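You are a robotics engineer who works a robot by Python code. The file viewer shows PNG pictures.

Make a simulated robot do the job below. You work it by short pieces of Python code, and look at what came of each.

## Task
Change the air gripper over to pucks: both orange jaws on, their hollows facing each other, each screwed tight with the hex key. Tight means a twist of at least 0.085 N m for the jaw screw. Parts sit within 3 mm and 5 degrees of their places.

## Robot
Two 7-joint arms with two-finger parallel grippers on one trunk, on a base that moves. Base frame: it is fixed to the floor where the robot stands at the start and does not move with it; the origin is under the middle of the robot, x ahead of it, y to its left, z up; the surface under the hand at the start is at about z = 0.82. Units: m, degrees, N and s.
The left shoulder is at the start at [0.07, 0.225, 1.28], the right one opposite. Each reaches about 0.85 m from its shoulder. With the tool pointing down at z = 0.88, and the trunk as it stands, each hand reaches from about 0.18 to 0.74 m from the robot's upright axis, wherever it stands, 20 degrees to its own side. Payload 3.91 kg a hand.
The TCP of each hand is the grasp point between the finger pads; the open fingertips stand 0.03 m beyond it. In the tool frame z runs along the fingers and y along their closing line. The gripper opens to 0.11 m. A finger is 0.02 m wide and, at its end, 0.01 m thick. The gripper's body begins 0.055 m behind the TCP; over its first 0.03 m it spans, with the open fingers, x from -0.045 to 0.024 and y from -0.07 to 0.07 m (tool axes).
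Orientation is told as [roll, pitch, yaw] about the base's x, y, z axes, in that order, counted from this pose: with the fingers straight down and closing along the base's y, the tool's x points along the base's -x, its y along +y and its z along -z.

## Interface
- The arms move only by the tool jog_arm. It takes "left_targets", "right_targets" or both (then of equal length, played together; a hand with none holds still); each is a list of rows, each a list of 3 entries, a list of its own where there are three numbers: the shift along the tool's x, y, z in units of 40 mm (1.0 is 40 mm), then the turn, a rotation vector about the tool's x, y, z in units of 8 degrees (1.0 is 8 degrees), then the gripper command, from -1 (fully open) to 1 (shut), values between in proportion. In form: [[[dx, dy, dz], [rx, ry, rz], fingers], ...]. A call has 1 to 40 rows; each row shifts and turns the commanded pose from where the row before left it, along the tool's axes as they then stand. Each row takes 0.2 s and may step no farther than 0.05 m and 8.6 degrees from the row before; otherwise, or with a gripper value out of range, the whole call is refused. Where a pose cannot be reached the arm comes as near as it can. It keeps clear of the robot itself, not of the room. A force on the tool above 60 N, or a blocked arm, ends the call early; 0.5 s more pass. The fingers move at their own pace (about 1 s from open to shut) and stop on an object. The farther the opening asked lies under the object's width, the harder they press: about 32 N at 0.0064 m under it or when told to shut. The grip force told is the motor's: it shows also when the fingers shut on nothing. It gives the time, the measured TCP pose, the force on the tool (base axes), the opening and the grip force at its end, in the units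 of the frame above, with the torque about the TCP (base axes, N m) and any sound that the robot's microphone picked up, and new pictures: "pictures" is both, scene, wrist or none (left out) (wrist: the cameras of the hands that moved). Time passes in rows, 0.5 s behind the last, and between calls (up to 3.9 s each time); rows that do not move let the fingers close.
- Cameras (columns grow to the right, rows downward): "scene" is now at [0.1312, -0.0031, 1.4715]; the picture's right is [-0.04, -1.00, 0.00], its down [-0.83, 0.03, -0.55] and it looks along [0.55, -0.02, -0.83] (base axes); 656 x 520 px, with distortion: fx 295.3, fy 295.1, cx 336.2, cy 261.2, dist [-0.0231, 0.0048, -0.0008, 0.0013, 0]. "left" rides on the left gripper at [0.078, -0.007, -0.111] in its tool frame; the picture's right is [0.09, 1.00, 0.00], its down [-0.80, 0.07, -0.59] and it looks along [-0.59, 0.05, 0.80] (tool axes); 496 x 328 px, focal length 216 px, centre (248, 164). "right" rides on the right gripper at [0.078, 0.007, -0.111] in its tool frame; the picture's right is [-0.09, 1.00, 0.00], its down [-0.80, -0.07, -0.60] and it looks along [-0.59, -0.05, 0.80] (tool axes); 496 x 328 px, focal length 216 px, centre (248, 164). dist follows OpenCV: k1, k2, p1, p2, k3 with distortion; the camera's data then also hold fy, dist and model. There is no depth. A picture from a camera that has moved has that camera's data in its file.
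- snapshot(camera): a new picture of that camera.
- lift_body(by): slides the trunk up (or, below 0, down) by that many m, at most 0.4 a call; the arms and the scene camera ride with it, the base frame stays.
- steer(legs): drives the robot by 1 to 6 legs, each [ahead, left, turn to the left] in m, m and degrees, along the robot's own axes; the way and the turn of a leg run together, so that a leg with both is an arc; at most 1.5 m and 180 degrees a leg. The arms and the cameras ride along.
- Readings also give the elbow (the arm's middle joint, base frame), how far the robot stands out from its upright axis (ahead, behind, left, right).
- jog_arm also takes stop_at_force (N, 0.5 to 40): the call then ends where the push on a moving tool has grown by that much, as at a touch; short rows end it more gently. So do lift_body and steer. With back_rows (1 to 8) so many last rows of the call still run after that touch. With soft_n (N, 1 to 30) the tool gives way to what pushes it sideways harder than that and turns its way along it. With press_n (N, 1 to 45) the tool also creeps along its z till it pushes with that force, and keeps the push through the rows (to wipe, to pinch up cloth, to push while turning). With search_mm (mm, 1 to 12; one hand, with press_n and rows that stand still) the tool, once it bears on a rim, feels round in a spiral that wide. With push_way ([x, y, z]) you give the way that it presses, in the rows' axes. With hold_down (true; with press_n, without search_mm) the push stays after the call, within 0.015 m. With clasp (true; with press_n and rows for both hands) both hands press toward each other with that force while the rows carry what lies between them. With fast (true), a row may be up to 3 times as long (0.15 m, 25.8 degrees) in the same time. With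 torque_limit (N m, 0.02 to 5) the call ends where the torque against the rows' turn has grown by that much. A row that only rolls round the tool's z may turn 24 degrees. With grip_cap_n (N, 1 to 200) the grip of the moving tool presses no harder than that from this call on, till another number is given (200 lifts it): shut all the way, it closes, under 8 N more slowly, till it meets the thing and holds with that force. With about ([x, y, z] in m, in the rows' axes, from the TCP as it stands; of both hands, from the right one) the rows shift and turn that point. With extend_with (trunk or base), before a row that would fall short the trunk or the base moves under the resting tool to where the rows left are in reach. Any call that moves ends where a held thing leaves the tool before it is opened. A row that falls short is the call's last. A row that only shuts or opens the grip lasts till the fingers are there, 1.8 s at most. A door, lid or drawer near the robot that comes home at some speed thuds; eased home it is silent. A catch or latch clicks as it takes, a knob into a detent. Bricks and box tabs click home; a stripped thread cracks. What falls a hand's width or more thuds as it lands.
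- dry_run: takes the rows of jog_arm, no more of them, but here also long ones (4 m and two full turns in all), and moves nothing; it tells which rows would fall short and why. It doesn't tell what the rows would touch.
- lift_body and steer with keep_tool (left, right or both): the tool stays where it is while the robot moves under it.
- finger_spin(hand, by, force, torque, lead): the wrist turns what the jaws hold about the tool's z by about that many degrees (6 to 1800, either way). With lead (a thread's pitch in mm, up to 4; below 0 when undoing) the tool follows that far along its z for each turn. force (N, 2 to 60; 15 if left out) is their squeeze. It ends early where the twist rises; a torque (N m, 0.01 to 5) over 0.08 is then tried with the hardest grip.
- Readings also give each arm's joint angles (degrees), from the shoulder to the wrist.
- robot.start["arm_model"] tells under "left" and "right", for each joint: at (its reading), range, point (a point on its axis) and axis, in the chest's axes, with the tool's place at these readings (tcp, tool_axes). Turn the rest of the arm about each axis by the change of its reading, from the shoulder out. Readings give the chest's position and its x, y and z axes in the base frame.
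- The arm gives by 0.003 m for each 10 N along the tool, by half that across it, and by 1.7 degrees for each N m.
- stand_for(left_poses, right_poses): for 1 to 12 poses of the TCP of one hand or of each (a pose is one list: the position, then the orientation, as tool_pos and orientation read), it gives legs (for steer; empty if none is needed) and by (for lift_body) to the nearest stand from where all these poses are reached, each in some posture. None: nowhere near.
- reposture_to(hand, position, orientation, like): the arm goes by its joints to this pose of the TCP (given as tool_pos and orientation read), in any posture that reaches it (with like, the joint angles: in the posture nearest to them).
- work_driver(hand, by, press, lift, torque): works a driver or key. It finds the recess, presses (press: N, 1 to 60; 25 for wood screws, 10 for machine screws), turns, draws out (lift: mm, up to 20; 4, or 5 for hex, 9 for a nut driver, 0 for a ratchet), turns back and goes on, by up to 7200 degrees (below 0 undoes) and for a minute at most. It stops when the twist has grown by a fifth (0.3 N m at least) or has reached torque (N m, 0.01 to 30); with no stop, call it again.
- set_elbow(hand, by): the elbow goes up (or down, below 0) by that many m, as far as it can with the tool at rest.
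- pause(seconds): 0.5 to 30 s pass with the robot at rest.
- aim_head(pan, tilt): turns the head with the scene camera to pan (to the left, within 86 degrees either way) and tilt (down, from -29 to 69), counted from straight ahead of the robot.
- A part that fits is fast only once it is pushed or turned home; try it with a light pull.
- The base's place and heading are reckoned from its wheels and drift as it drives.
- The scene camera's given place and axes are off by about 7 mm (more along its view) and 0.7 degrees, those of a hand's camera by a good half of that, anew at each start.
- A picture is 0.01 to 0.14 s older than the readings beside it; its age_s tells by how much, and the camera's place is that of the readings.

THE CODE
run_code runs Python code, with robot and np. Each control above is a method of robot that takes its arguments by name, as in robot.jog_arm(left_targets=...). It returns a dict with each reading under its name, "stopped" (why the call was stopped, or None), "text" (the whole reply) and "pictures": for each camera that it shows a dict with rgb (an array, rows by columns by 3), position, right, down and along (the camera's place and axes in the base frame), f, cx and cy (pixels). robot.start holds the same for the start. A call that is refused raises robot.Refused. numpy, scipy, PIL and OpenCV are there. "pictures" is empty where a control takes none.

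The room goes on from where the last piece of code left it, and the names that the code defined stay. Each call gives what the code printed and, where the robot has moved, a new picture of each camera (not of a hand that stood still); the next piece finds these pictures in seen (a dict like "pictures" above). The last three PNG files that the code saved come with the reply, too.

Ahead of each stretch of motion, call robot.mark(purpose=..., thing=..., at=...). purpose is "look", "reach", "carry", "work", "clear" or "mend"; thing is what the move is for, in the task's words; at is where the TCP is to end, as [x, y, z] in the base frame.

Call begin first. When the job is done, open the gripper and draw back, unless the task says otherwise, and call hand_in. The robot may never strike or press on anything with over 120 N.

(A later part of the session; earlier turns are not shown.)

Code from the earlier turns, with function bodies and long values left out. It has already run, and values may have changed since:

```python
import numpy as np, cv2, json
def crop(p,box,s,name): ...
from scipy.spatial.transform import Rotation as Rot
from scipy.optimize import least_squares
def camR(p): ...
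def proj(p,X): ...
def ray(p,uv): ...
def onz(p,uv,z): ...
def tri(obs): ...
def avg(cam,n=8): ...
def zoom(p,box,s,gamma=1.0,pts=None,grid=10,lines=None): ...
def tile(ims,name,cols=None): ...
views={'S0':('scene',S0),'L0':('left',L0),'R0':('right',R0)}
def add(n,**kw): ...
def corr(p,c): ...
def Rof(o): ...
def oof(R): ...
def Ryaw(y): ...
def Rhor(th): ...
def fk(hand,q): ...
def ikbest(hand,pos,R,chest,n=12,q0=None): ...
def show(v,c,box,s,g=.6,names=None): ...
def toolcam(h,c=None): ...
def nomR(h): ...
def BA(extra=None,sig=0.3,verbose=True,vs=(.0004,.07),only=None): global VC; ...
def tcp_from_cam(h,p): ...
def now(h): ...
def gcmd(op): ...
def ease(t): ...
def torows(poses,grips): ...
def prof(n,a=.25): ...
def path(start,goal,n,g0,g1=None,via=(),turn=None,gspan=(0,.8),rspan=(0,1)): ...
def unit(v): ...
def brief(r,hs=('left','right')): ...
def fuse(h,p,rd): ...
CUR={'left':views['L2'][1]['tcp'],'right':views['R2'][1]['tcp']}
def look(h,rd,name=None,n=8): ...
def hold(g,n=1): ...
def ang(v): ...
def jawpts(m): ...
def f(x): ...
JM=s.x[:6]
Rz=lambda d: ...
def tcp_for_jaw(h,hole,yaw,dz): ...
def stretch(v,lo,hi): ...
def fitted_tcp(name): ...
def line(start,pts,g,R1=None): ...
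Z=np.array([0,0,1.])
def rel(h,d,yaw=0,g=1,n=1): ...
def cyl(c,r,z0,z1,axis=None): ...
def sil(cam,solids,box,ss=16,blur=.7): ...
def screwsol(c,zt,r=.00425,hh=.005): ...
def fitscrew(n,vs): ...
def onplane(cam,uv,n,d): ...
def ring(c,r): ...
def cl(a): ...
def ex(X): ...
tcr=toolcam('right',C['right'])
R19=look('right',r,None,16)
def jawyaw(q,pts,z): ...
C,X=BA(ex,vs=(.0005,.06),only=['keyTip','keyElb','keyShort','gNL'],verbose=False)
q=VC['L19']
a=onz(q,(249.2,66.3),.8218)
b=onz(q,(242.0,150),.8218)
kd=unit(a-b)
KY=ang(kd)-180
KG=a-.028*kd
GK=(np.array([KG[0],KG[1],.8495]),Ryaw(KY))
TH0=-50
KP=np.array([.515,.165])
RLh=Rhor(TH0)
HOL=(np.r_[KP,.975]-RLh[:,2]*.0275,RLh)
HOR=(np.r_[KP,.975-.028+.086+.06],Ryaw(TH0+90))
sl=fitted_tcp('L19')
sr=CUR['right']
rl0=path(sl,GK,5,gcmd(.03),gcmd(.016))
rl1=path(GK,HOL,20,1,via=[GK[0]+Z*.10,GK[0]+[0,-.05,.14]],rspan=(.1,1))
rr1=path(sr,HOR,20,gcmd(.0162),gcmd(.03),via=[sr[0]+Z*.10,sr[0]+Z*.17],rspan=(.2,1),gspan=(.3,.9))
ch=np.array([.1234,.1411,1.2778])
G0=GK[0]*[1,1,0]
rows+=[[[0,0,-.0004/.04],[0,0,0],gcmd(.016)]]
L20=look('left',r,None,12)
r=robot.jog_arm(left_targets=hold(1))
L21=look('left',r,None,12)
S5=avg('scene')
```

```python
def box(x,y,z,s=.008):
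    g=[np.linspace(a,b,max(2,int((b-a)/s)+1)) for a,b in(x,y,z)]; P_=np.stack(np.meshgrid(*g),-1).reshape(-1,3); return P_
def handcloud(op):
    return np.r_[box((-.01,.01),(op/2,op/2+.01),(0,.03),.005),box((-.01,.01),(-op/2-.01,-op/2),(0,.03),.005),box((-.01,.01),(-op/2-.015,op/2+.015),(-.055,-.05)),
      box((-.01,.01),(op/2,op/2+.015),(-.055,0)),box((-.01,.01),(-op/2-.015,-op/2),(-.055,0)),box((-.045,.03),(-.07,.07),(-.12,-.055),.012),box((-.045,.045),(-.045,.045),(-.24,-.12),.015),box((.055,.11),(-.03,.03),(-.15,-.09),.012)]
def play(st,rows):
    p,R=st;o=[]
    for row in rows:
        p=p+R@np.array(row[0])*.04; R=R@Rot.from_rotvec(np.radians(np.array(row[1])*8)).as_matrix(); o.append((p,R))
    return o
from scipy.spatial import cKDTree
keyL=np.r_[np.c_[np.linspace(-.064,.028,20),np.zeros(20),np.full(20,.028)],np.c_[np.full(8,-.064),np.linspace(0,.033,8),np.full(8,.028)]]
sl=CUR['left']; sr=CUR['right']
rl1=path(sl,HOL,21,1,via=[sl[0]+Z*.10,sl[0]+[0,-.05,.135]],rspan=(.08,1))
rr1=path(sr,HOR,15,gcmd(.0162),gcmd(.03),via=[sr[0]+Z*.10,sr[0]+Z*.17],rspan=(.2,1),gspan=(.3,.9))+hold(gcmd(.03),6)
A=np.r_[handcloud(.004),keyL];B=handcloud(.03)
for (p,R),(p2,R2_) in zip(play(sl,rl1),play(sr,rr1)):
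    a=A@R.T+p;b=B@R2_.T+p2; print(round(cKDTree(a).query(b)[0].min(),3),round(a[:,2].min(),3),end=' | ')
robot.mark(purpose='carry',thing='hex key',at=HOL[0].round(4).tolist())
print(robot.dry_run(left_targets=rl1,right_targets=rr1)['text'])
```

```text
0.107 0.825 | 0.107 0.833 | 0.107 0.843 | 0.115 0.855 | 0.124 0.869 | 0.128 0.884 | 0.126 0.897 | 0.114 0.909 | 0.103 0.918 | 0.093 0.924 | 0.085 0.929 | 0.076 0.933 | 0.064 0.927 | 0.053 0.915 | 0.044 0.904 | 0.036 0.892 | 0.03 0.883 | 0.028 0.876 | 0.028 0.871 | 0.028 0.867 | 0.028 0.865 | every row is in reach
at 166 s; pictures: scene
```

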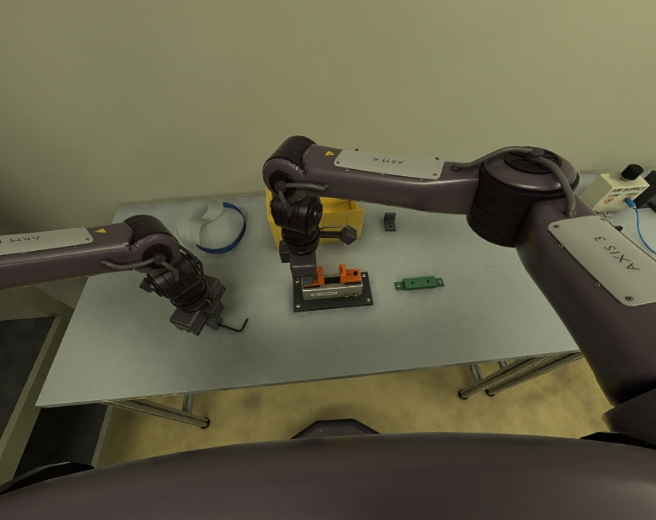

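```python
r=robot.jog_arm(left_targets=rl1,right_targets=rr1); brief(r)
L22=look('left',r,None,12);R22=look('right',r,None,12);S6=avg('scene')
print(HOL[0],L22['raw'],HOR[0],R22['raw'])
def keylines(cam,tcp,z=.028):
    p,R=tcp; k=np.array([[.028,0,z],[-.064,0,z],[-.064,.033,z]]); return [proj(cam,k@R.T+p)]
tile([zoom(L22,(200,70,300,200),7,.7,lines=keylines(corr(L22,C['left']),CUR['left'])),zoom(R22,(200,50,300,180),7,.7,lines=keylines(corr(R22,C['right']),CUR['left']))],'a.png',2)
```

```text
t 170.7 stopped None
left [0.4963, 0.1878, 0.9754] [149.5, -89.7, 160.6] [0.0, 0.3, -0.7] [0.0, 0.0, 0.02] 0.0044 32.4 [49.3, 57.3, -121.2, 119.1, 52.4, 5.7, 42.7]
right [0.5133, 0.1661, 1.0928] [-0.1, -0.3, 40.0] [-0.2, -1.2, -0.1] [0.01, 0.0, 0.07] 0.0297 0.1 [120.2, 9.1, -106.6, 105.9, -70.2, 25.0, 147.0]
left joints allow a turn about the tool's z of: [220.0, -130.0]
right joints allow a turn about the tool's z of: [30.0, -310.0]
chest position: [0.1221, 0.1402, 1.2839]
[0.49732334 0.18606622 0.975     ] (array([0.49694828, 0.18756009, 0.9756505 ]), array([0.4963, 0.1878, 0.9754])) [0.515 0.165 1.093] (array([0.51296081, 0.16477047, 1.09297373]), array([0.5133, 0.1661, 1.0928]))
at 171 s; pictures: scene, right, left, a.png
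```

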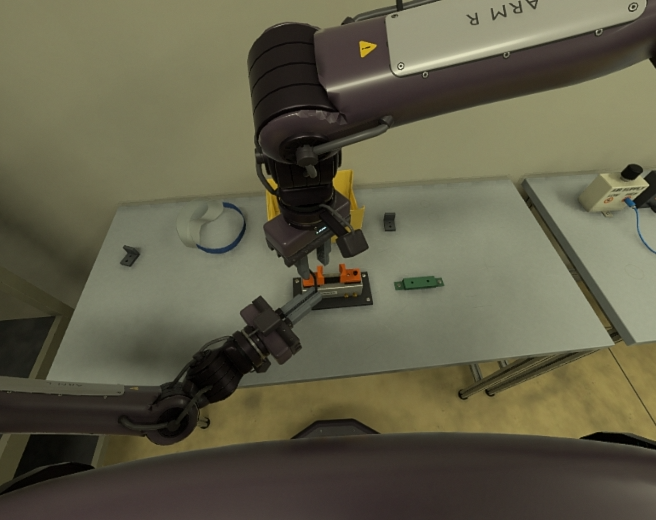

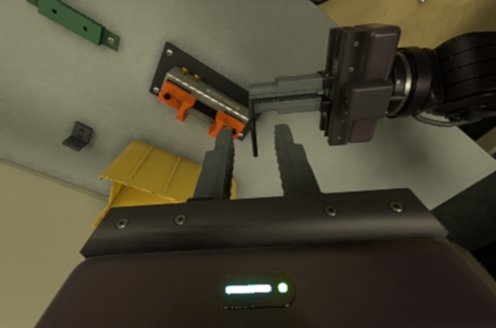

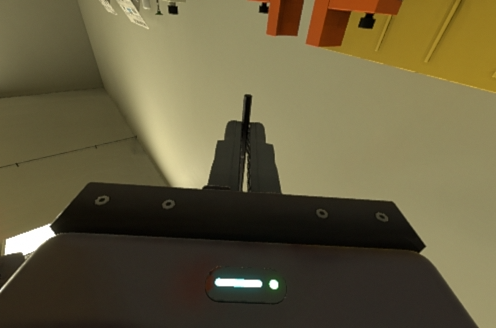

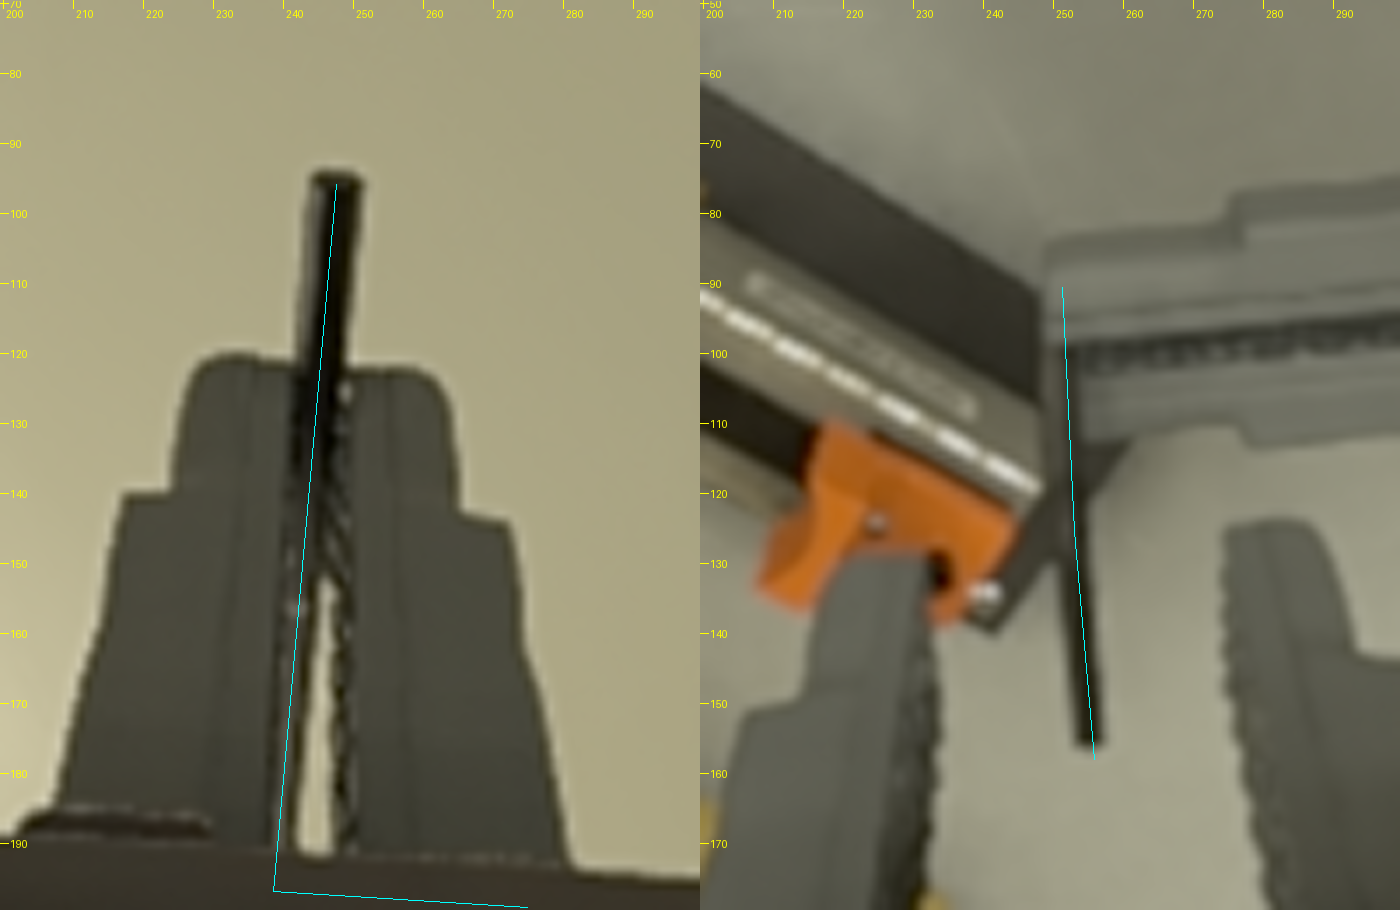

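```python
def fingerlines(cam,tcp,op):
    p,R=tcp;out=[]
    for s_ in(1,-1):
        for x_ in(.0095,-.0095):
            k=np.array([[x_,s_*op/2,-.04],[x_,s_*op/2,.0296],[x_,s_*(op/2+.007),.0296],[x_,s_*(op/2+.0098),.022],[x_,s_*(op/2+.0098),.001],[x_,s_*(op/2+.0145),.0],[x_,s_*(op/2+.0145),-.04]])
            out.append(proj(cam,k@R.T+p))
    return out
qR=corr(R22,C['right']);qL=corr(L22,C['left'])
zoom(R22,(240,68,325,122),16,.8,lines=fingerlines(qR,CUR['left'],.0044)).save('a.png')
ln=[]
for hole in(X['jawL'],X['jawR']):
    for dz in(0,.0057,.0107): ln.append(cl(proj(qL,ring(hole+Z*dz,.00425))))
tile([zoom(L22,(250,0,400,52),10,.6),zoom(L22,(250,0,400,52),10,.6,lines=ln)],'b.png',1)
```

```text
at 171 s; pictures: a.png, b.png
```

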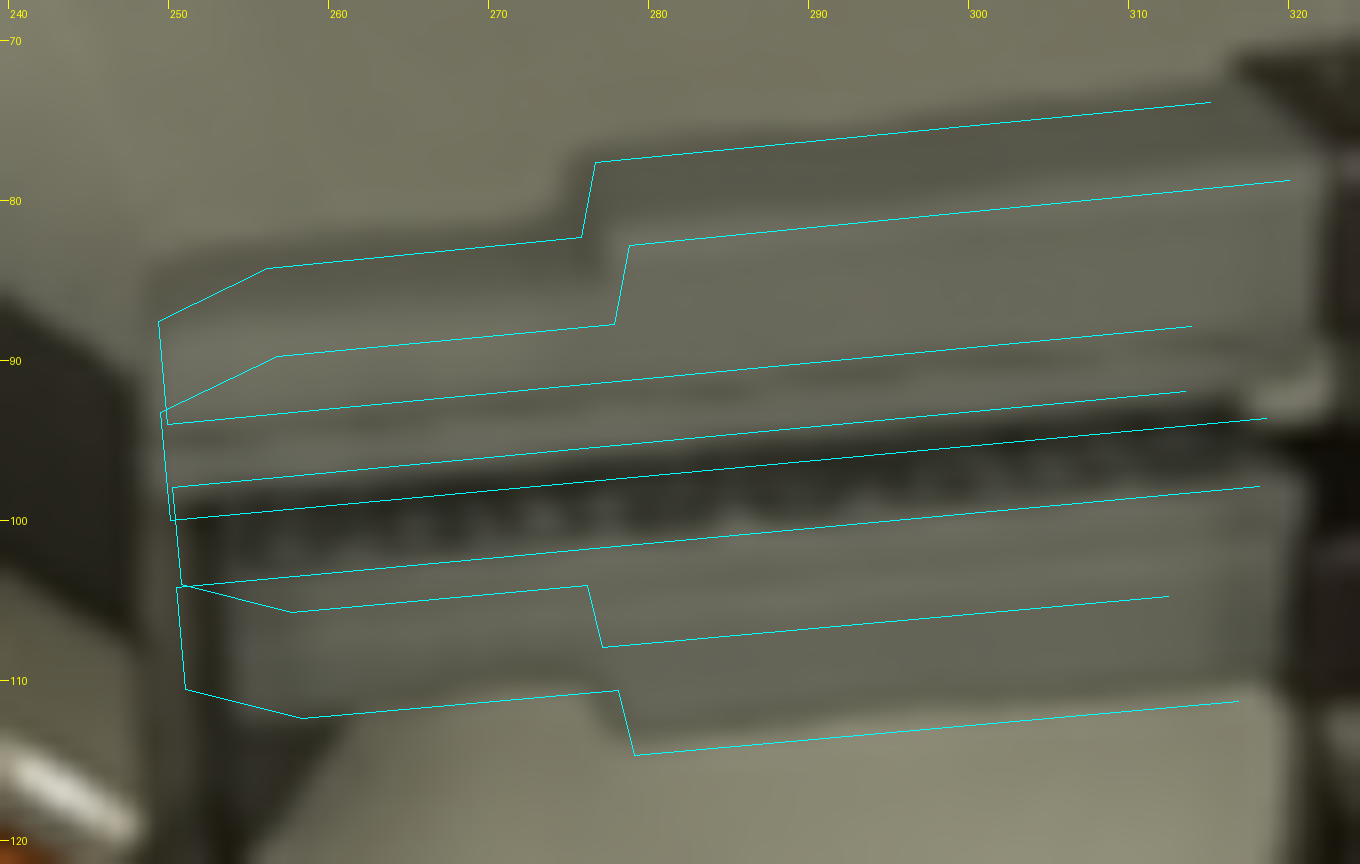

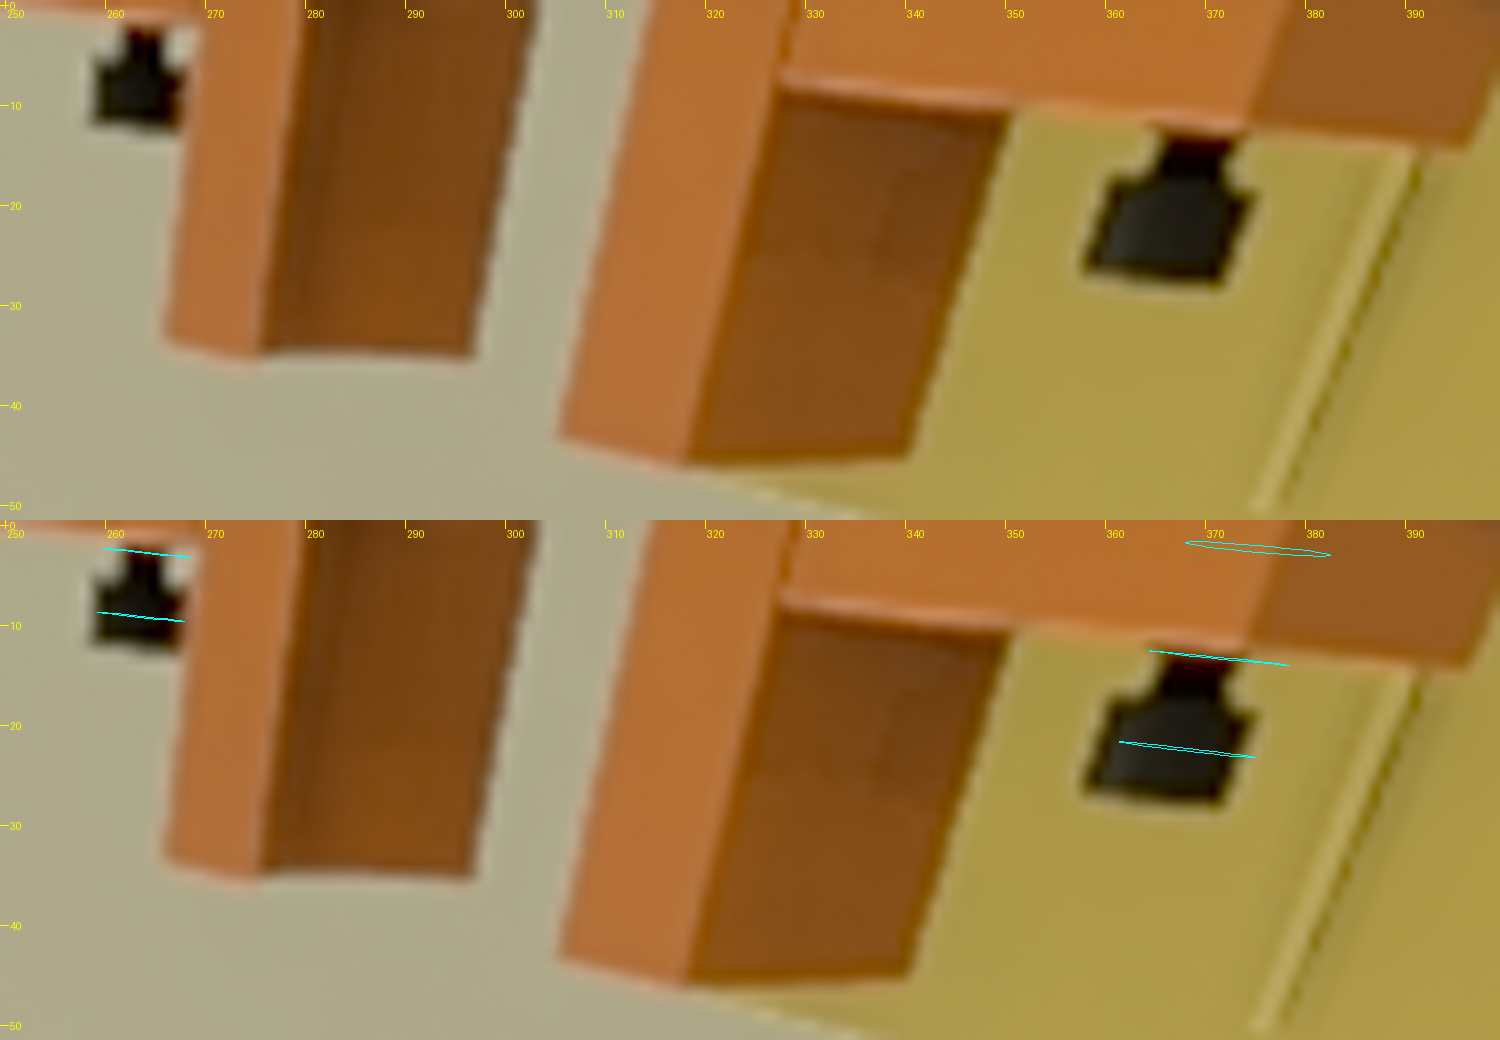

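```python
def jawworld(hole,yaw,pts): return np.array(pts)@Rz(yaw).T+hole
hL=X['holeL']*.4+X['jawL']*.6; hL[2]=.8923; hR=(X['holeR']+X['jawR'])/2; hR[2]=.8923
PL=jawworld(hL,3.7-90,[[.0358,-.0148,.0239],[.0234,-.0148,.0239],[.0234,.0148,.0239],[.0234,-.0148,0],[.0234,.0148,0],[-.011,.0148,0]])
PR=jawworld(hR,93,[[.0234,.0148,.0239],[.0358,.0148,.0239],[.0358,-.0148,.0239]])
P3=np.r_[PL,PR]; uvs=np.array([(305.2,43.3),(318,46.4),(340.2,45.6),(327.5,8.3),(351,10.6),(396.3,14.5),(265.8,33.5),(275.3,35.6),(297,35.7)])
print(np.c_[proj(qL,P3),uvs].round(1), qL['position'])
def f(x): return np.r_[((proj(corr(qL,x),P3)-uvs)/.6).ravel(),x[:3]/.004,x[3:]/np.radians(1)]
s=least_squares(f,np.zeros(6),x_scale=.001); q2=corr(qL,s.x); print(s.cost,(q2['position']-qL['position'])*1e3,np.degrees(camR(qL)@s.x[3:]),(proj(q2,P3)-uvs).round(1))
for hole,uv,uv2 in((hL,(364.8,27.4),(367.7,18)),(hR,(263,12.3),(263.7,6))):
    n_=unit((hole-q2['position'])*[1,1,0]); print(onplane(q2,uv,n_,hole@n_-.003),onplane(q2,uv2,n_,hole@n_))
qS=corr(S6,C['scene']); zoom(S6,(255,250,350,345),12,.6,lines=fingerlines(qS,CUR['left'],.0044)[1::2]+keylines(qS,CUR['left'])+fingerlines(qS,CUR['right'],.03)[0::2],pts=proj(qS,[X['boltNL'],X['boltFL']])).save('a.png')
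```

```text
[[307.   36.5 305.2  43.3]
 [319.8  39.2 318.   46.4]
 [343.   39.2 340.2  45.6]
 [330.   -1.7 327.5   8.3]
 [354.2   2.2 351.   10.6]
 [402.2   5.5 396.3  14.5]
 [265.5  27.9 265.8  33.5]
 [274.7  29.8 275.3  35.6]
 [297.6  30.5 297.   35.7]] [0.42262227 0.26959898 0.89977992]
3.8264274461458507 [-3.34365266  3.0842566  -5.89450076] [-0.17369687 -0.17192432 -0.17490292] [[ 0.4 -0.1]
 [-0.2 -0.3]
 [ 0.2 -0.1]
 [-0.1 -0.6]
 [ 0.1 -0.1]
 [-0.   0.5]
 [ 0.1  0.2]
 [-0.5  0.2]
 [-0.1  0.3]]
[0.59193987 0.1914605  0.90083119] [0.5945561  0.18997513 0.89555958]
[0.59812223 0.08296551 0.90072115] [0.60020883 0.08080983 0.89570084]
at 171 s; pictures: a.png
```

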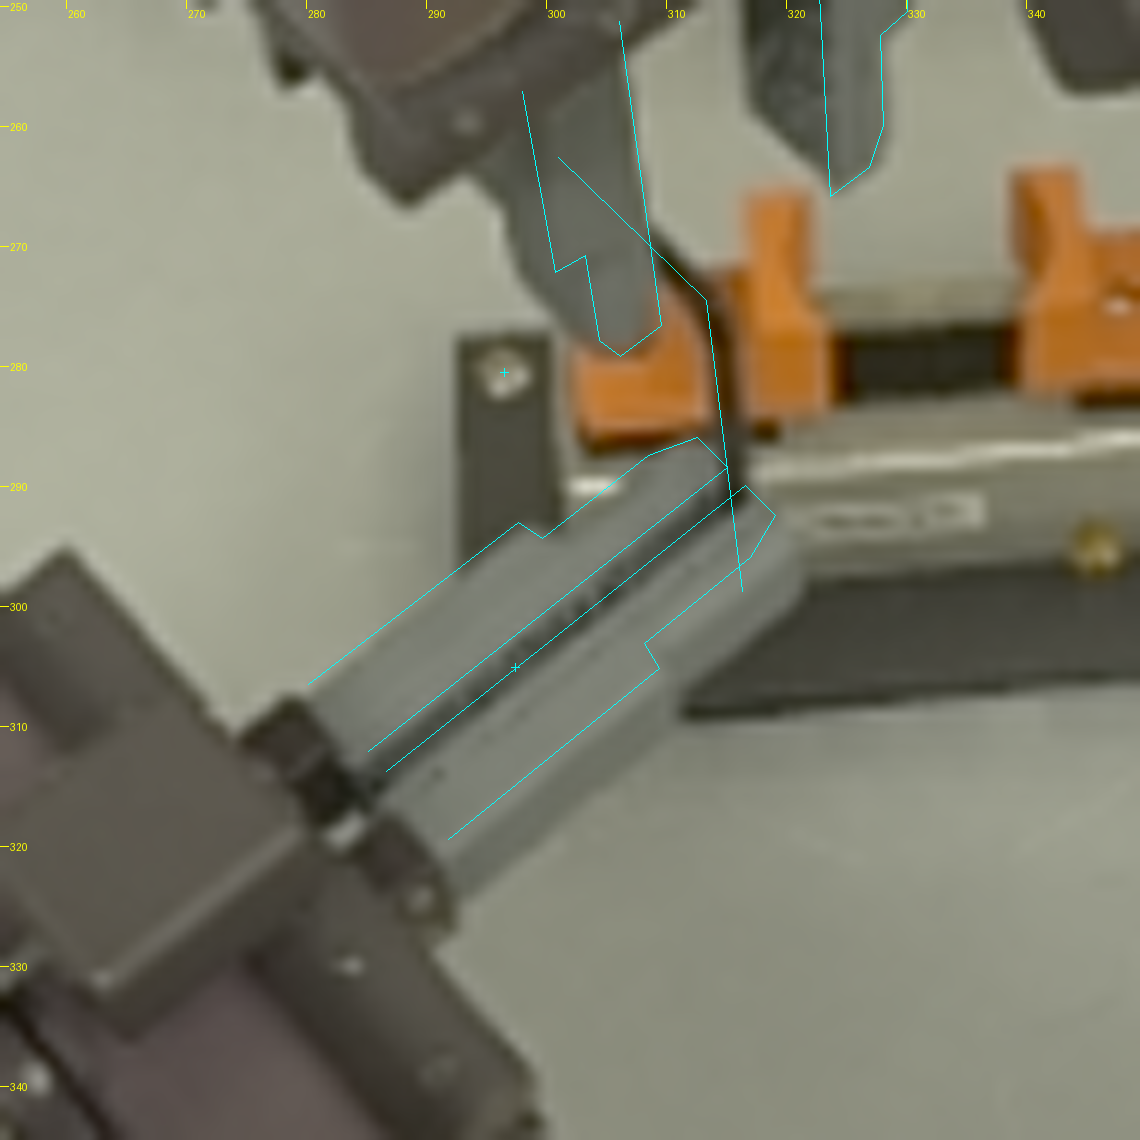

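```python
def jawlines(cam,hole,yaw):
    e,w,pu,wu,h,tu=JM; out=[]
    for k in([[wu,-w,0],[-e,-w,0],[-e,w,0],[wu,w,0],[wu,-w,0],[wu,-w,h],[wu,w,h],[wu,w,0]],[[wu,-w,h],[tu,-w,h],[tu,-w,-.006],[-e,-w,-.006],[-e,-w,0]],[[wu,w,h],[tu,w,h],[tu,w,-.006],[-e,w,-.006],[-e,w,0]]):
        out.append(proj(cam,jawworld(hole,yaw,k)))
    return out
ln=jawlines(qR,hL,3.7-90)+jawlines(qR,hR,93)+[cl(proj(qR,ring(h_*[1,1,0]+Z*.9007,.00425))) for h_ in(hL,hR)]
tile([zoom(R22,(150,60,256,146),9,.6),zoom(R22,(150,60,256,146),9,.6,lines=ln,pts=proj(qR,[X[n] for n in('boltNL','boltFL','boltNR','boltFR')]))],'a.png',2)
```

```text
at 171 s; pictures: a.png
```

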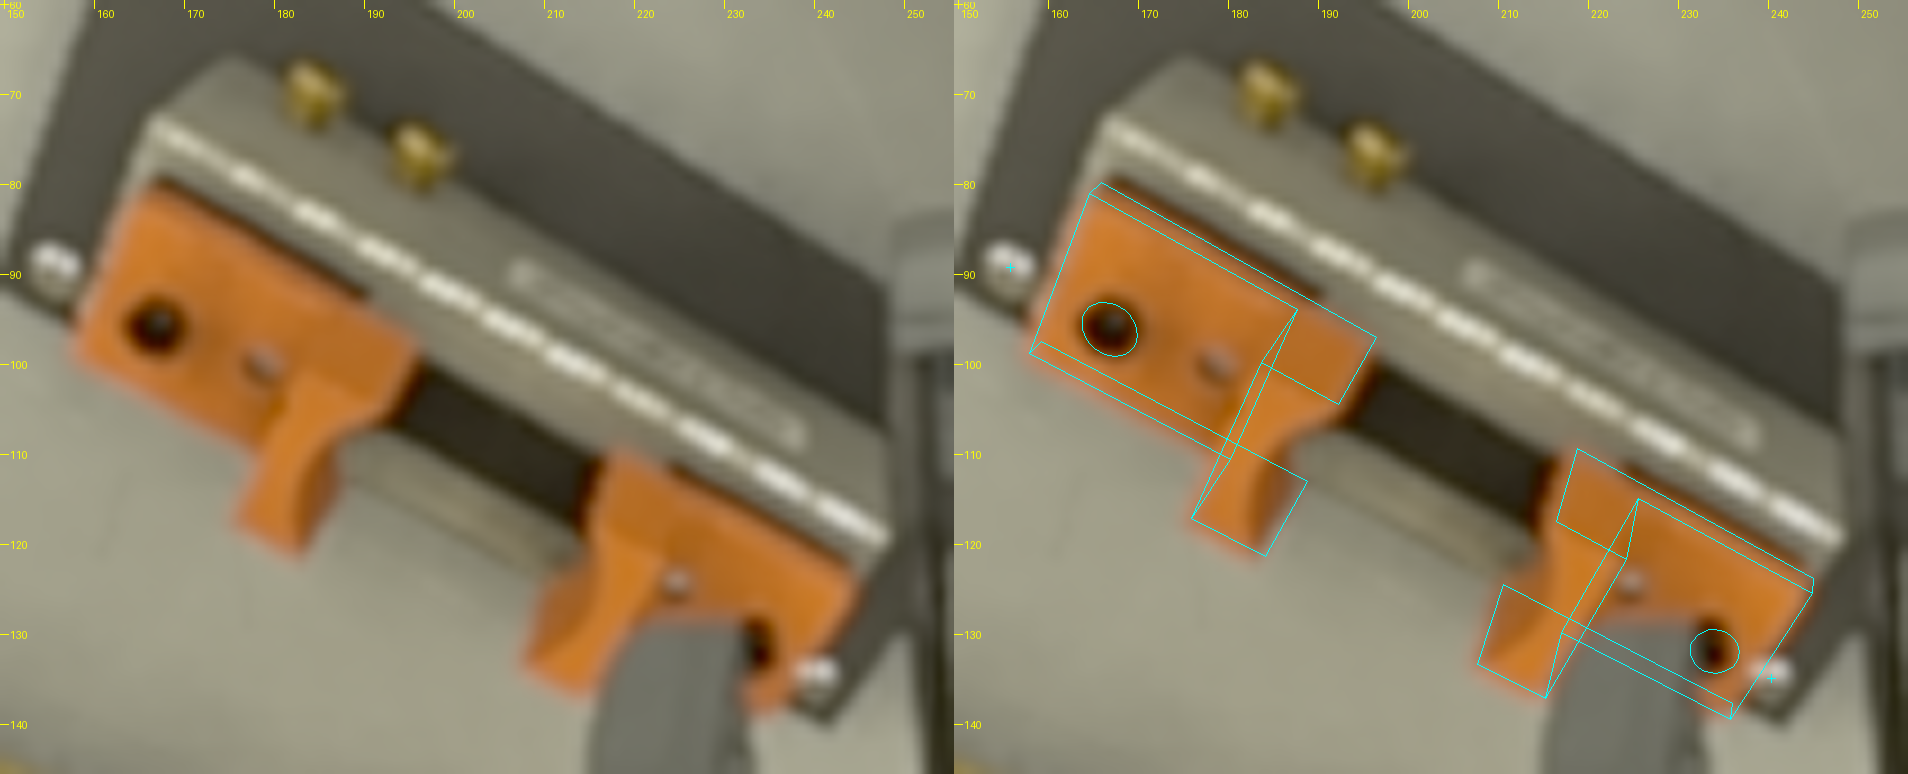

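```python
pL,RL=CUR['left']; print(RL.round(4))
zk=RL[:,0]; yk=-RL[:,2]; yk=unit(yk*[1,1,0]); zk=unit(zk-yk*(zk@yk)); RT=np.c_[np.cross(yk,zk),yk,zk]
elb=pL+RL@[-.064,0,.0286]-Z*.003
GT=(elb+zk*.006,RT); print(GT[0],oof(RT))
robot.mark(purpose='reach',thing='hex key',at=GT[0].round(4).tolist())
r=robot.jog_arm(right_targets=path(CUR['right'],GT,6,gcmd(.03),gcmd(.018),via=[GT[0]+Z*.035])); brief(r)
R23=look('right',r,None,16);L23=look('left',r,None,8);S7=avg('scene')
print(R23['raw'],L23['raw'])
qR=corr(R23,C['right']); low=(CUR['left'][0]-Z*.003,CUR['left'][1])
tile([zoom(R23,(225,75,335,195),8,.7),zoom(R23,(225,75,335,195),8,.7,lines=fingerlines(qR,low,.0044)+keylines(qR,low))],'a.png',2)
```

```text
[[ 0.0044  0.7653  0.6437]
 [-0.0011  0.6437 -0.7653]
 [-1.      0.0027  0.0037]]
[0.51476106 0.16587111 1.03062969] [ 0.         -0.15543036 40.06567759]
t 172.5 stopped None
left [0.4961, 0.1878, 0.9754] [142.3, -89.9, 167.7] [0.7, -0.2, 0.6] [-0.01, -0.01, -0.01] 0.0044 32.6 [49.3, 57.3, -121.2, 119.1, 52.3, 5.7, 42.7]
right [0.516, 0.1652, 1.0308] [0.0, 0.2, 40.0] [0.9, 0.4, -0.1] [-0.02, 0.02, -0.01] 0.0225 0.0 [113.7, 6.7, -111.9, 104.6, -65.9, 18.0, 147.3]
right joints allow a turn about the tool's z of: [30.0, -230.0]
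chest position: [0.1221, 0.1403, 1.2842]
(array([0.51533198, 0.16529281, 1.03109014]), array([0.516 , 0.1652, 1.0308])) (array([0.49672205, 0.18746715, 0.97568095]), array([0.4961, 0.1878, 0.9754]))
at 173 s; pictures: scene, right, left, a.png
```

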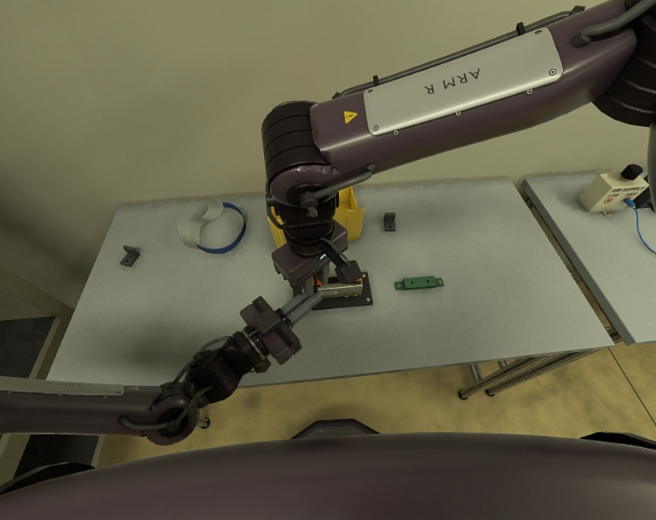

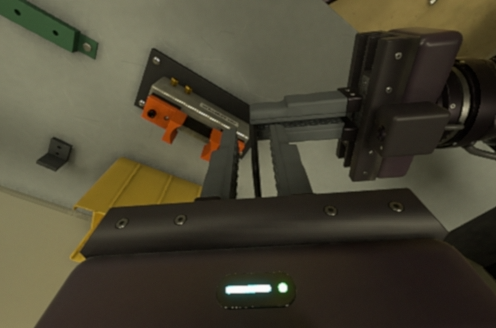

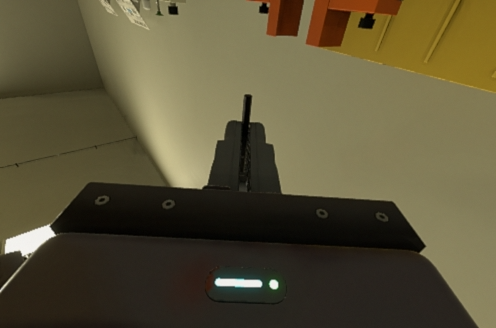

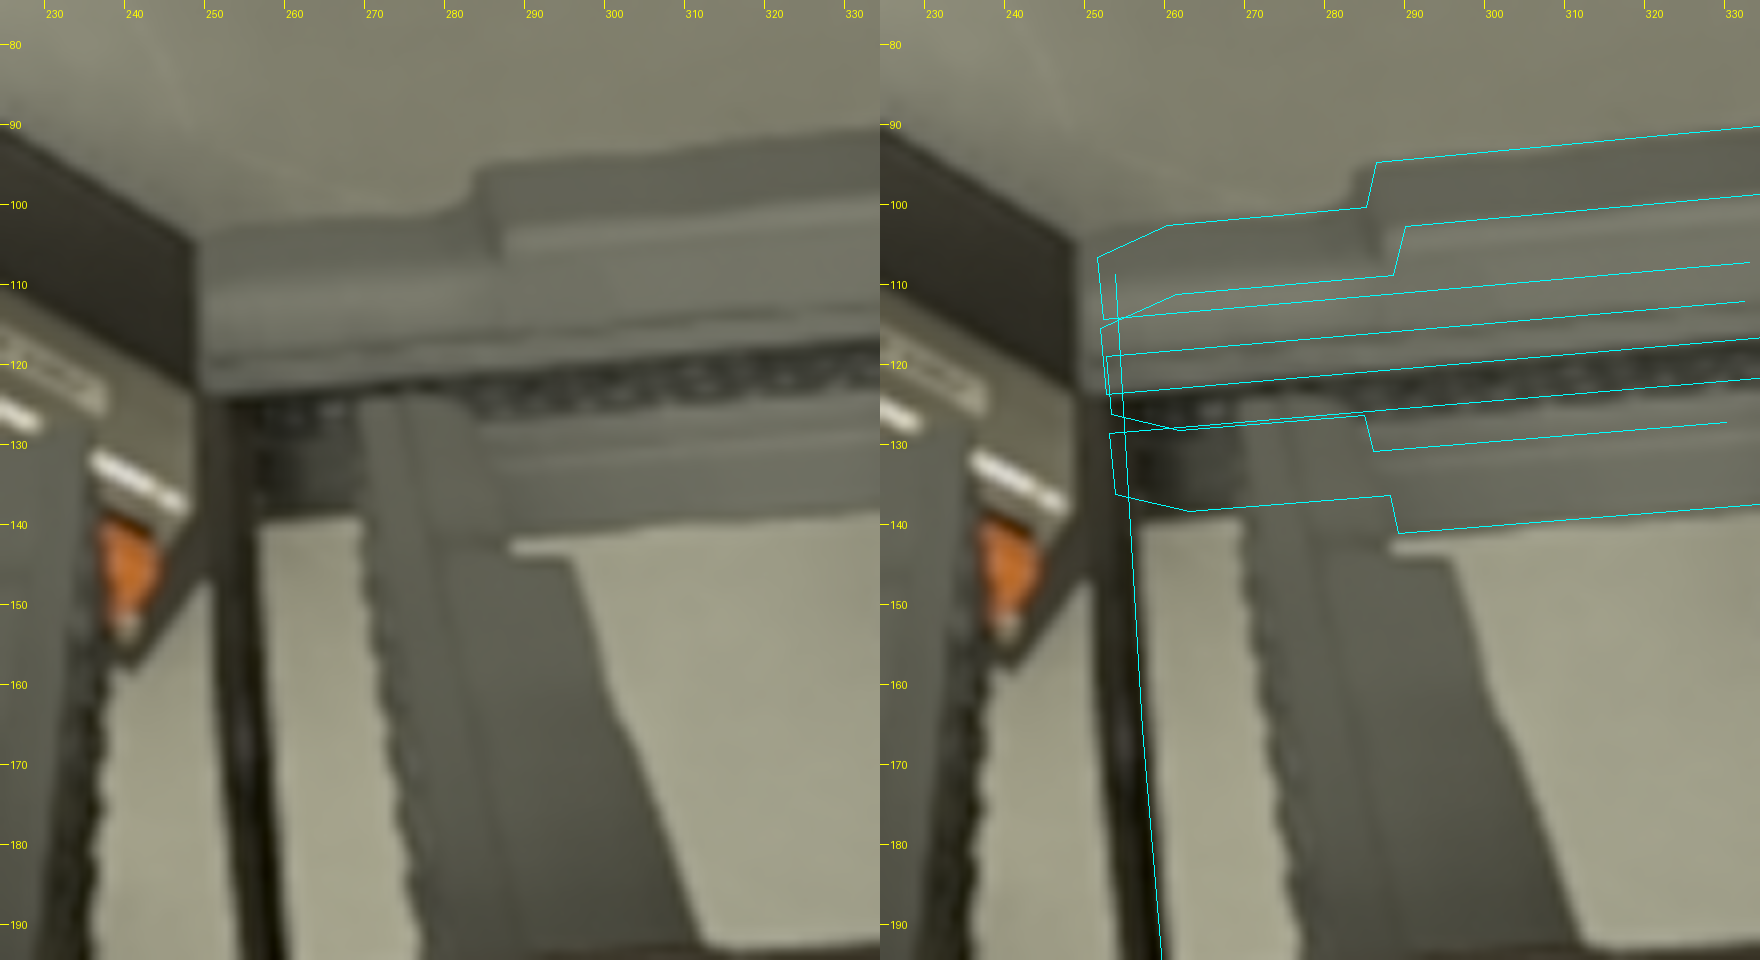

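```python
pR,RR=CUR['right']; k=np.array([[.028,0,.028],[-.0095,0,.028],[-.064,0,.028]])@low[1].T+low[0]; kt=(k-pR)@RR; print(kt*1e3)
for uv,xx in(((252.7,125),0),((253.8,145),0)): print(onplane(tcr,uv,[1,0,0],xx)*1e3)
print(onplane(tcr,(257.4,190),[0,0,1],kt[2,2])*1e3)
```

```text
[[ 3.27306605e-02  1.52288934e+00  8.63505495e+01]
 [ 2.28024459e-01  1.57284370e+00  4.88510913e+01]
 [ 5.11851447e-01  1.64544404e+00 -5.64812126e+00]]
[ 0.         -0.23804992 51.68493034]
[0.00000000e+00 6.88861875e-03 1.97568717e+01]
[-19.32396134   0.36265179  -5.64812126]
at 173 s; pictures: none, as the robot has not moved
```

```python
robot.mark(purpose='reach',thing='hex key',at=CUR['right'][0].round(4).tolist())
HAND={'left':CUR['left'],'right':CUR['right']}
r=robot.jog_arm(right_targets=hold(1)); brief(r)
R24=look('right',r,None,12);L24=look('left',r,None,8)
tile([zoom(R24,(215,85,315,195),8,.6),zoom(L24,(200,80,300,190),8,.6)],'a.png',2)
```

```text
t 173.1 stopped None
left [0.4962, 0.1879, 0.9751] [142.1, -89.8, 167.7] [0.4, -0.9, -1.3] [-0.01, 0.02, 0.0] 0.0044 32.1 [49.3, 57.3, -121.2, 119.1, 52.3, 5.7, 42.7]
right [0.5161, 0.1654, 1.0304] [0.0, 0.3, 40.0] [-1.0, -0.4, 0.3] [0.05, 0.03, -0.01] 0.0047 32.1 [113.6, 6.6, -111.9, 104.5, -65.9, 18.1, 147.2]
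right joints allow a turn about the tool's z of: [30.0, -230.0]
chest position: [0.1222, 0.1403, 1.2842]
at 173 s; pictures: scene, right, a.png
```

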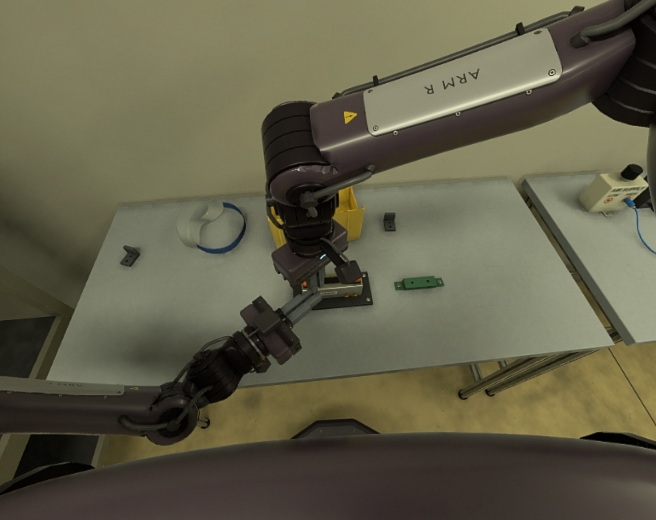

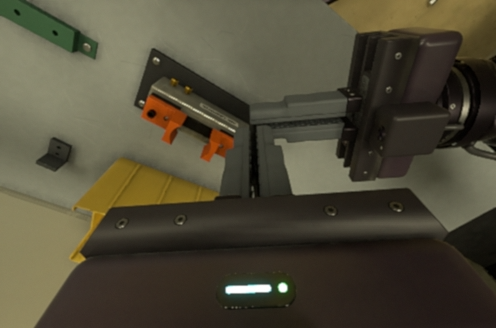

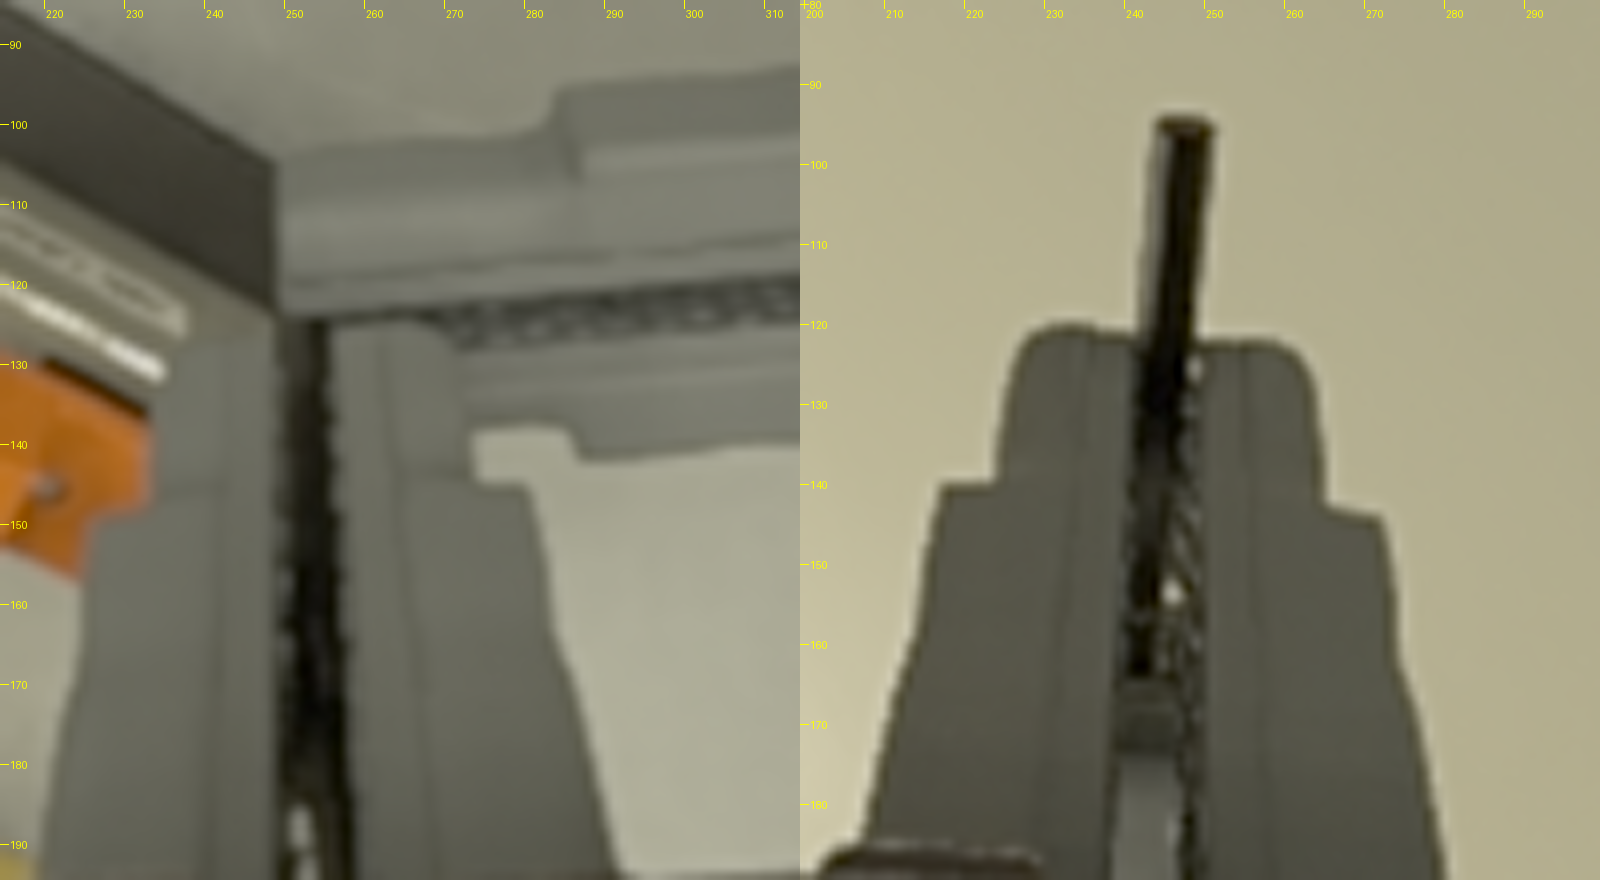

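```python
pL,RL=CUR['left']; pR,RR=CUR['right']
RW=RL@Rot.from_rotvec([0,np.radians(8),0]).as_matrix(); print(RW[:,2])
WL=(pL-RL[:,2]*.055-Z*.016,RW)
SL=np.array([.5948,.1896,.902]); SR=np.array([.6007,.0812,.902]); TIPZ=.086
YD=115; HD=(SL+Z*(TIPZ+.009),Ryaw(YD))
rl=hold(gcmd(.028))+path((pL,RL),WL,5,gcmd(.028),via=[pL-RL[:,2]*.03]); 
rr=hold(1,3)+path((pR,RR),HD,13,1,via=[HD[0]*[1,1,0]+Z*1.035]); rl+=hold(gcmd(.028),len(rr)-len(rl))
A=handcloud(.028);keyR=np.r_[np.c_[np.zeros(20),np.zeros(20),np.linspace(-.006,.086,20)],np.c_[np.linspace(0,-.033,8),np.zeros(8),np.full(8,-.006)]];B=np.r_[handcloud(.004),keyR]
for (p,R),(p2,R2_) in zip(play((pL,RL),rl),play((pR,RR),rr)):
    a=A@R.T+p;b=B@R2_.T+p2; print(round(cKDTree(a).query(b)[0].min(),3),round(a[:,2].min(),3),end=' | ')
robot.mark(purpose='carry',thing='hex key',at=HD[0].round(4).tolist())
assert RW[2,2]<0
r=robot.jog_arm(left_targets=rl,right_targets=rr); brief(r)
R25=look('right',r,'R25',20);L25=look('left',r,None,12)
print(HD[0],R25['raw'])
tile([show(R25,'right',(200,40,320,160),8,.6),zoom(L25,(240,0,400,160),6,.7)],'a.png',2)
```

```text
[ 0.63587541 -0.75954959 -0.13691924]
0.014 0.865 | 0.015 0.866 | 0.021 0.868 | 0.033 0.867 | 0.049 0.864 | 0.058 0.862 | 0.061 0.862 | 0.064 0.862 | 0.068 0.862 | 0.072 0.862 | 0.076 0.862 | 0.08 0.862 | 0.083 0.862 | 0.084 0.862 | 0.085 0.862 | 0.085 0.862 | t 177.1 stopped None
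left [0.4627, 0.2298, 0.9595] [2.4, -82.2, -52.2] [0.2, -0.2, -0.1] [0.0, -0.01, 0.01] 0.0285 0.1 [47.8, 68.7, -122.8, 125.6, 45.8, 6.7, 39.3]
right [0.5948, 0.1914, 0.9967] [0.0, -0.1, 114.9] [0.5, 0.4, -0.4] [0.01, 0.03, 0.02] 0.0047 32.5 [116.7, -6.6, -129.2, 85.5, -49.2, 29.4, 68.8]
left joints allow a turn about the tool's z of: [210.0, -130.0]
right joints allow a turn about the tool's z of: [120.0, -90.0]
chest position: [0.1232, 0.1409, 1.2843]
[0.5948 0.1896 0.997 ] (array([0.59294867, 0.18953415, 0.99711114]), array([0.5948, 0.1914, 0.9967]))
at 177 s; pictures: scene, right, left, a.png
```

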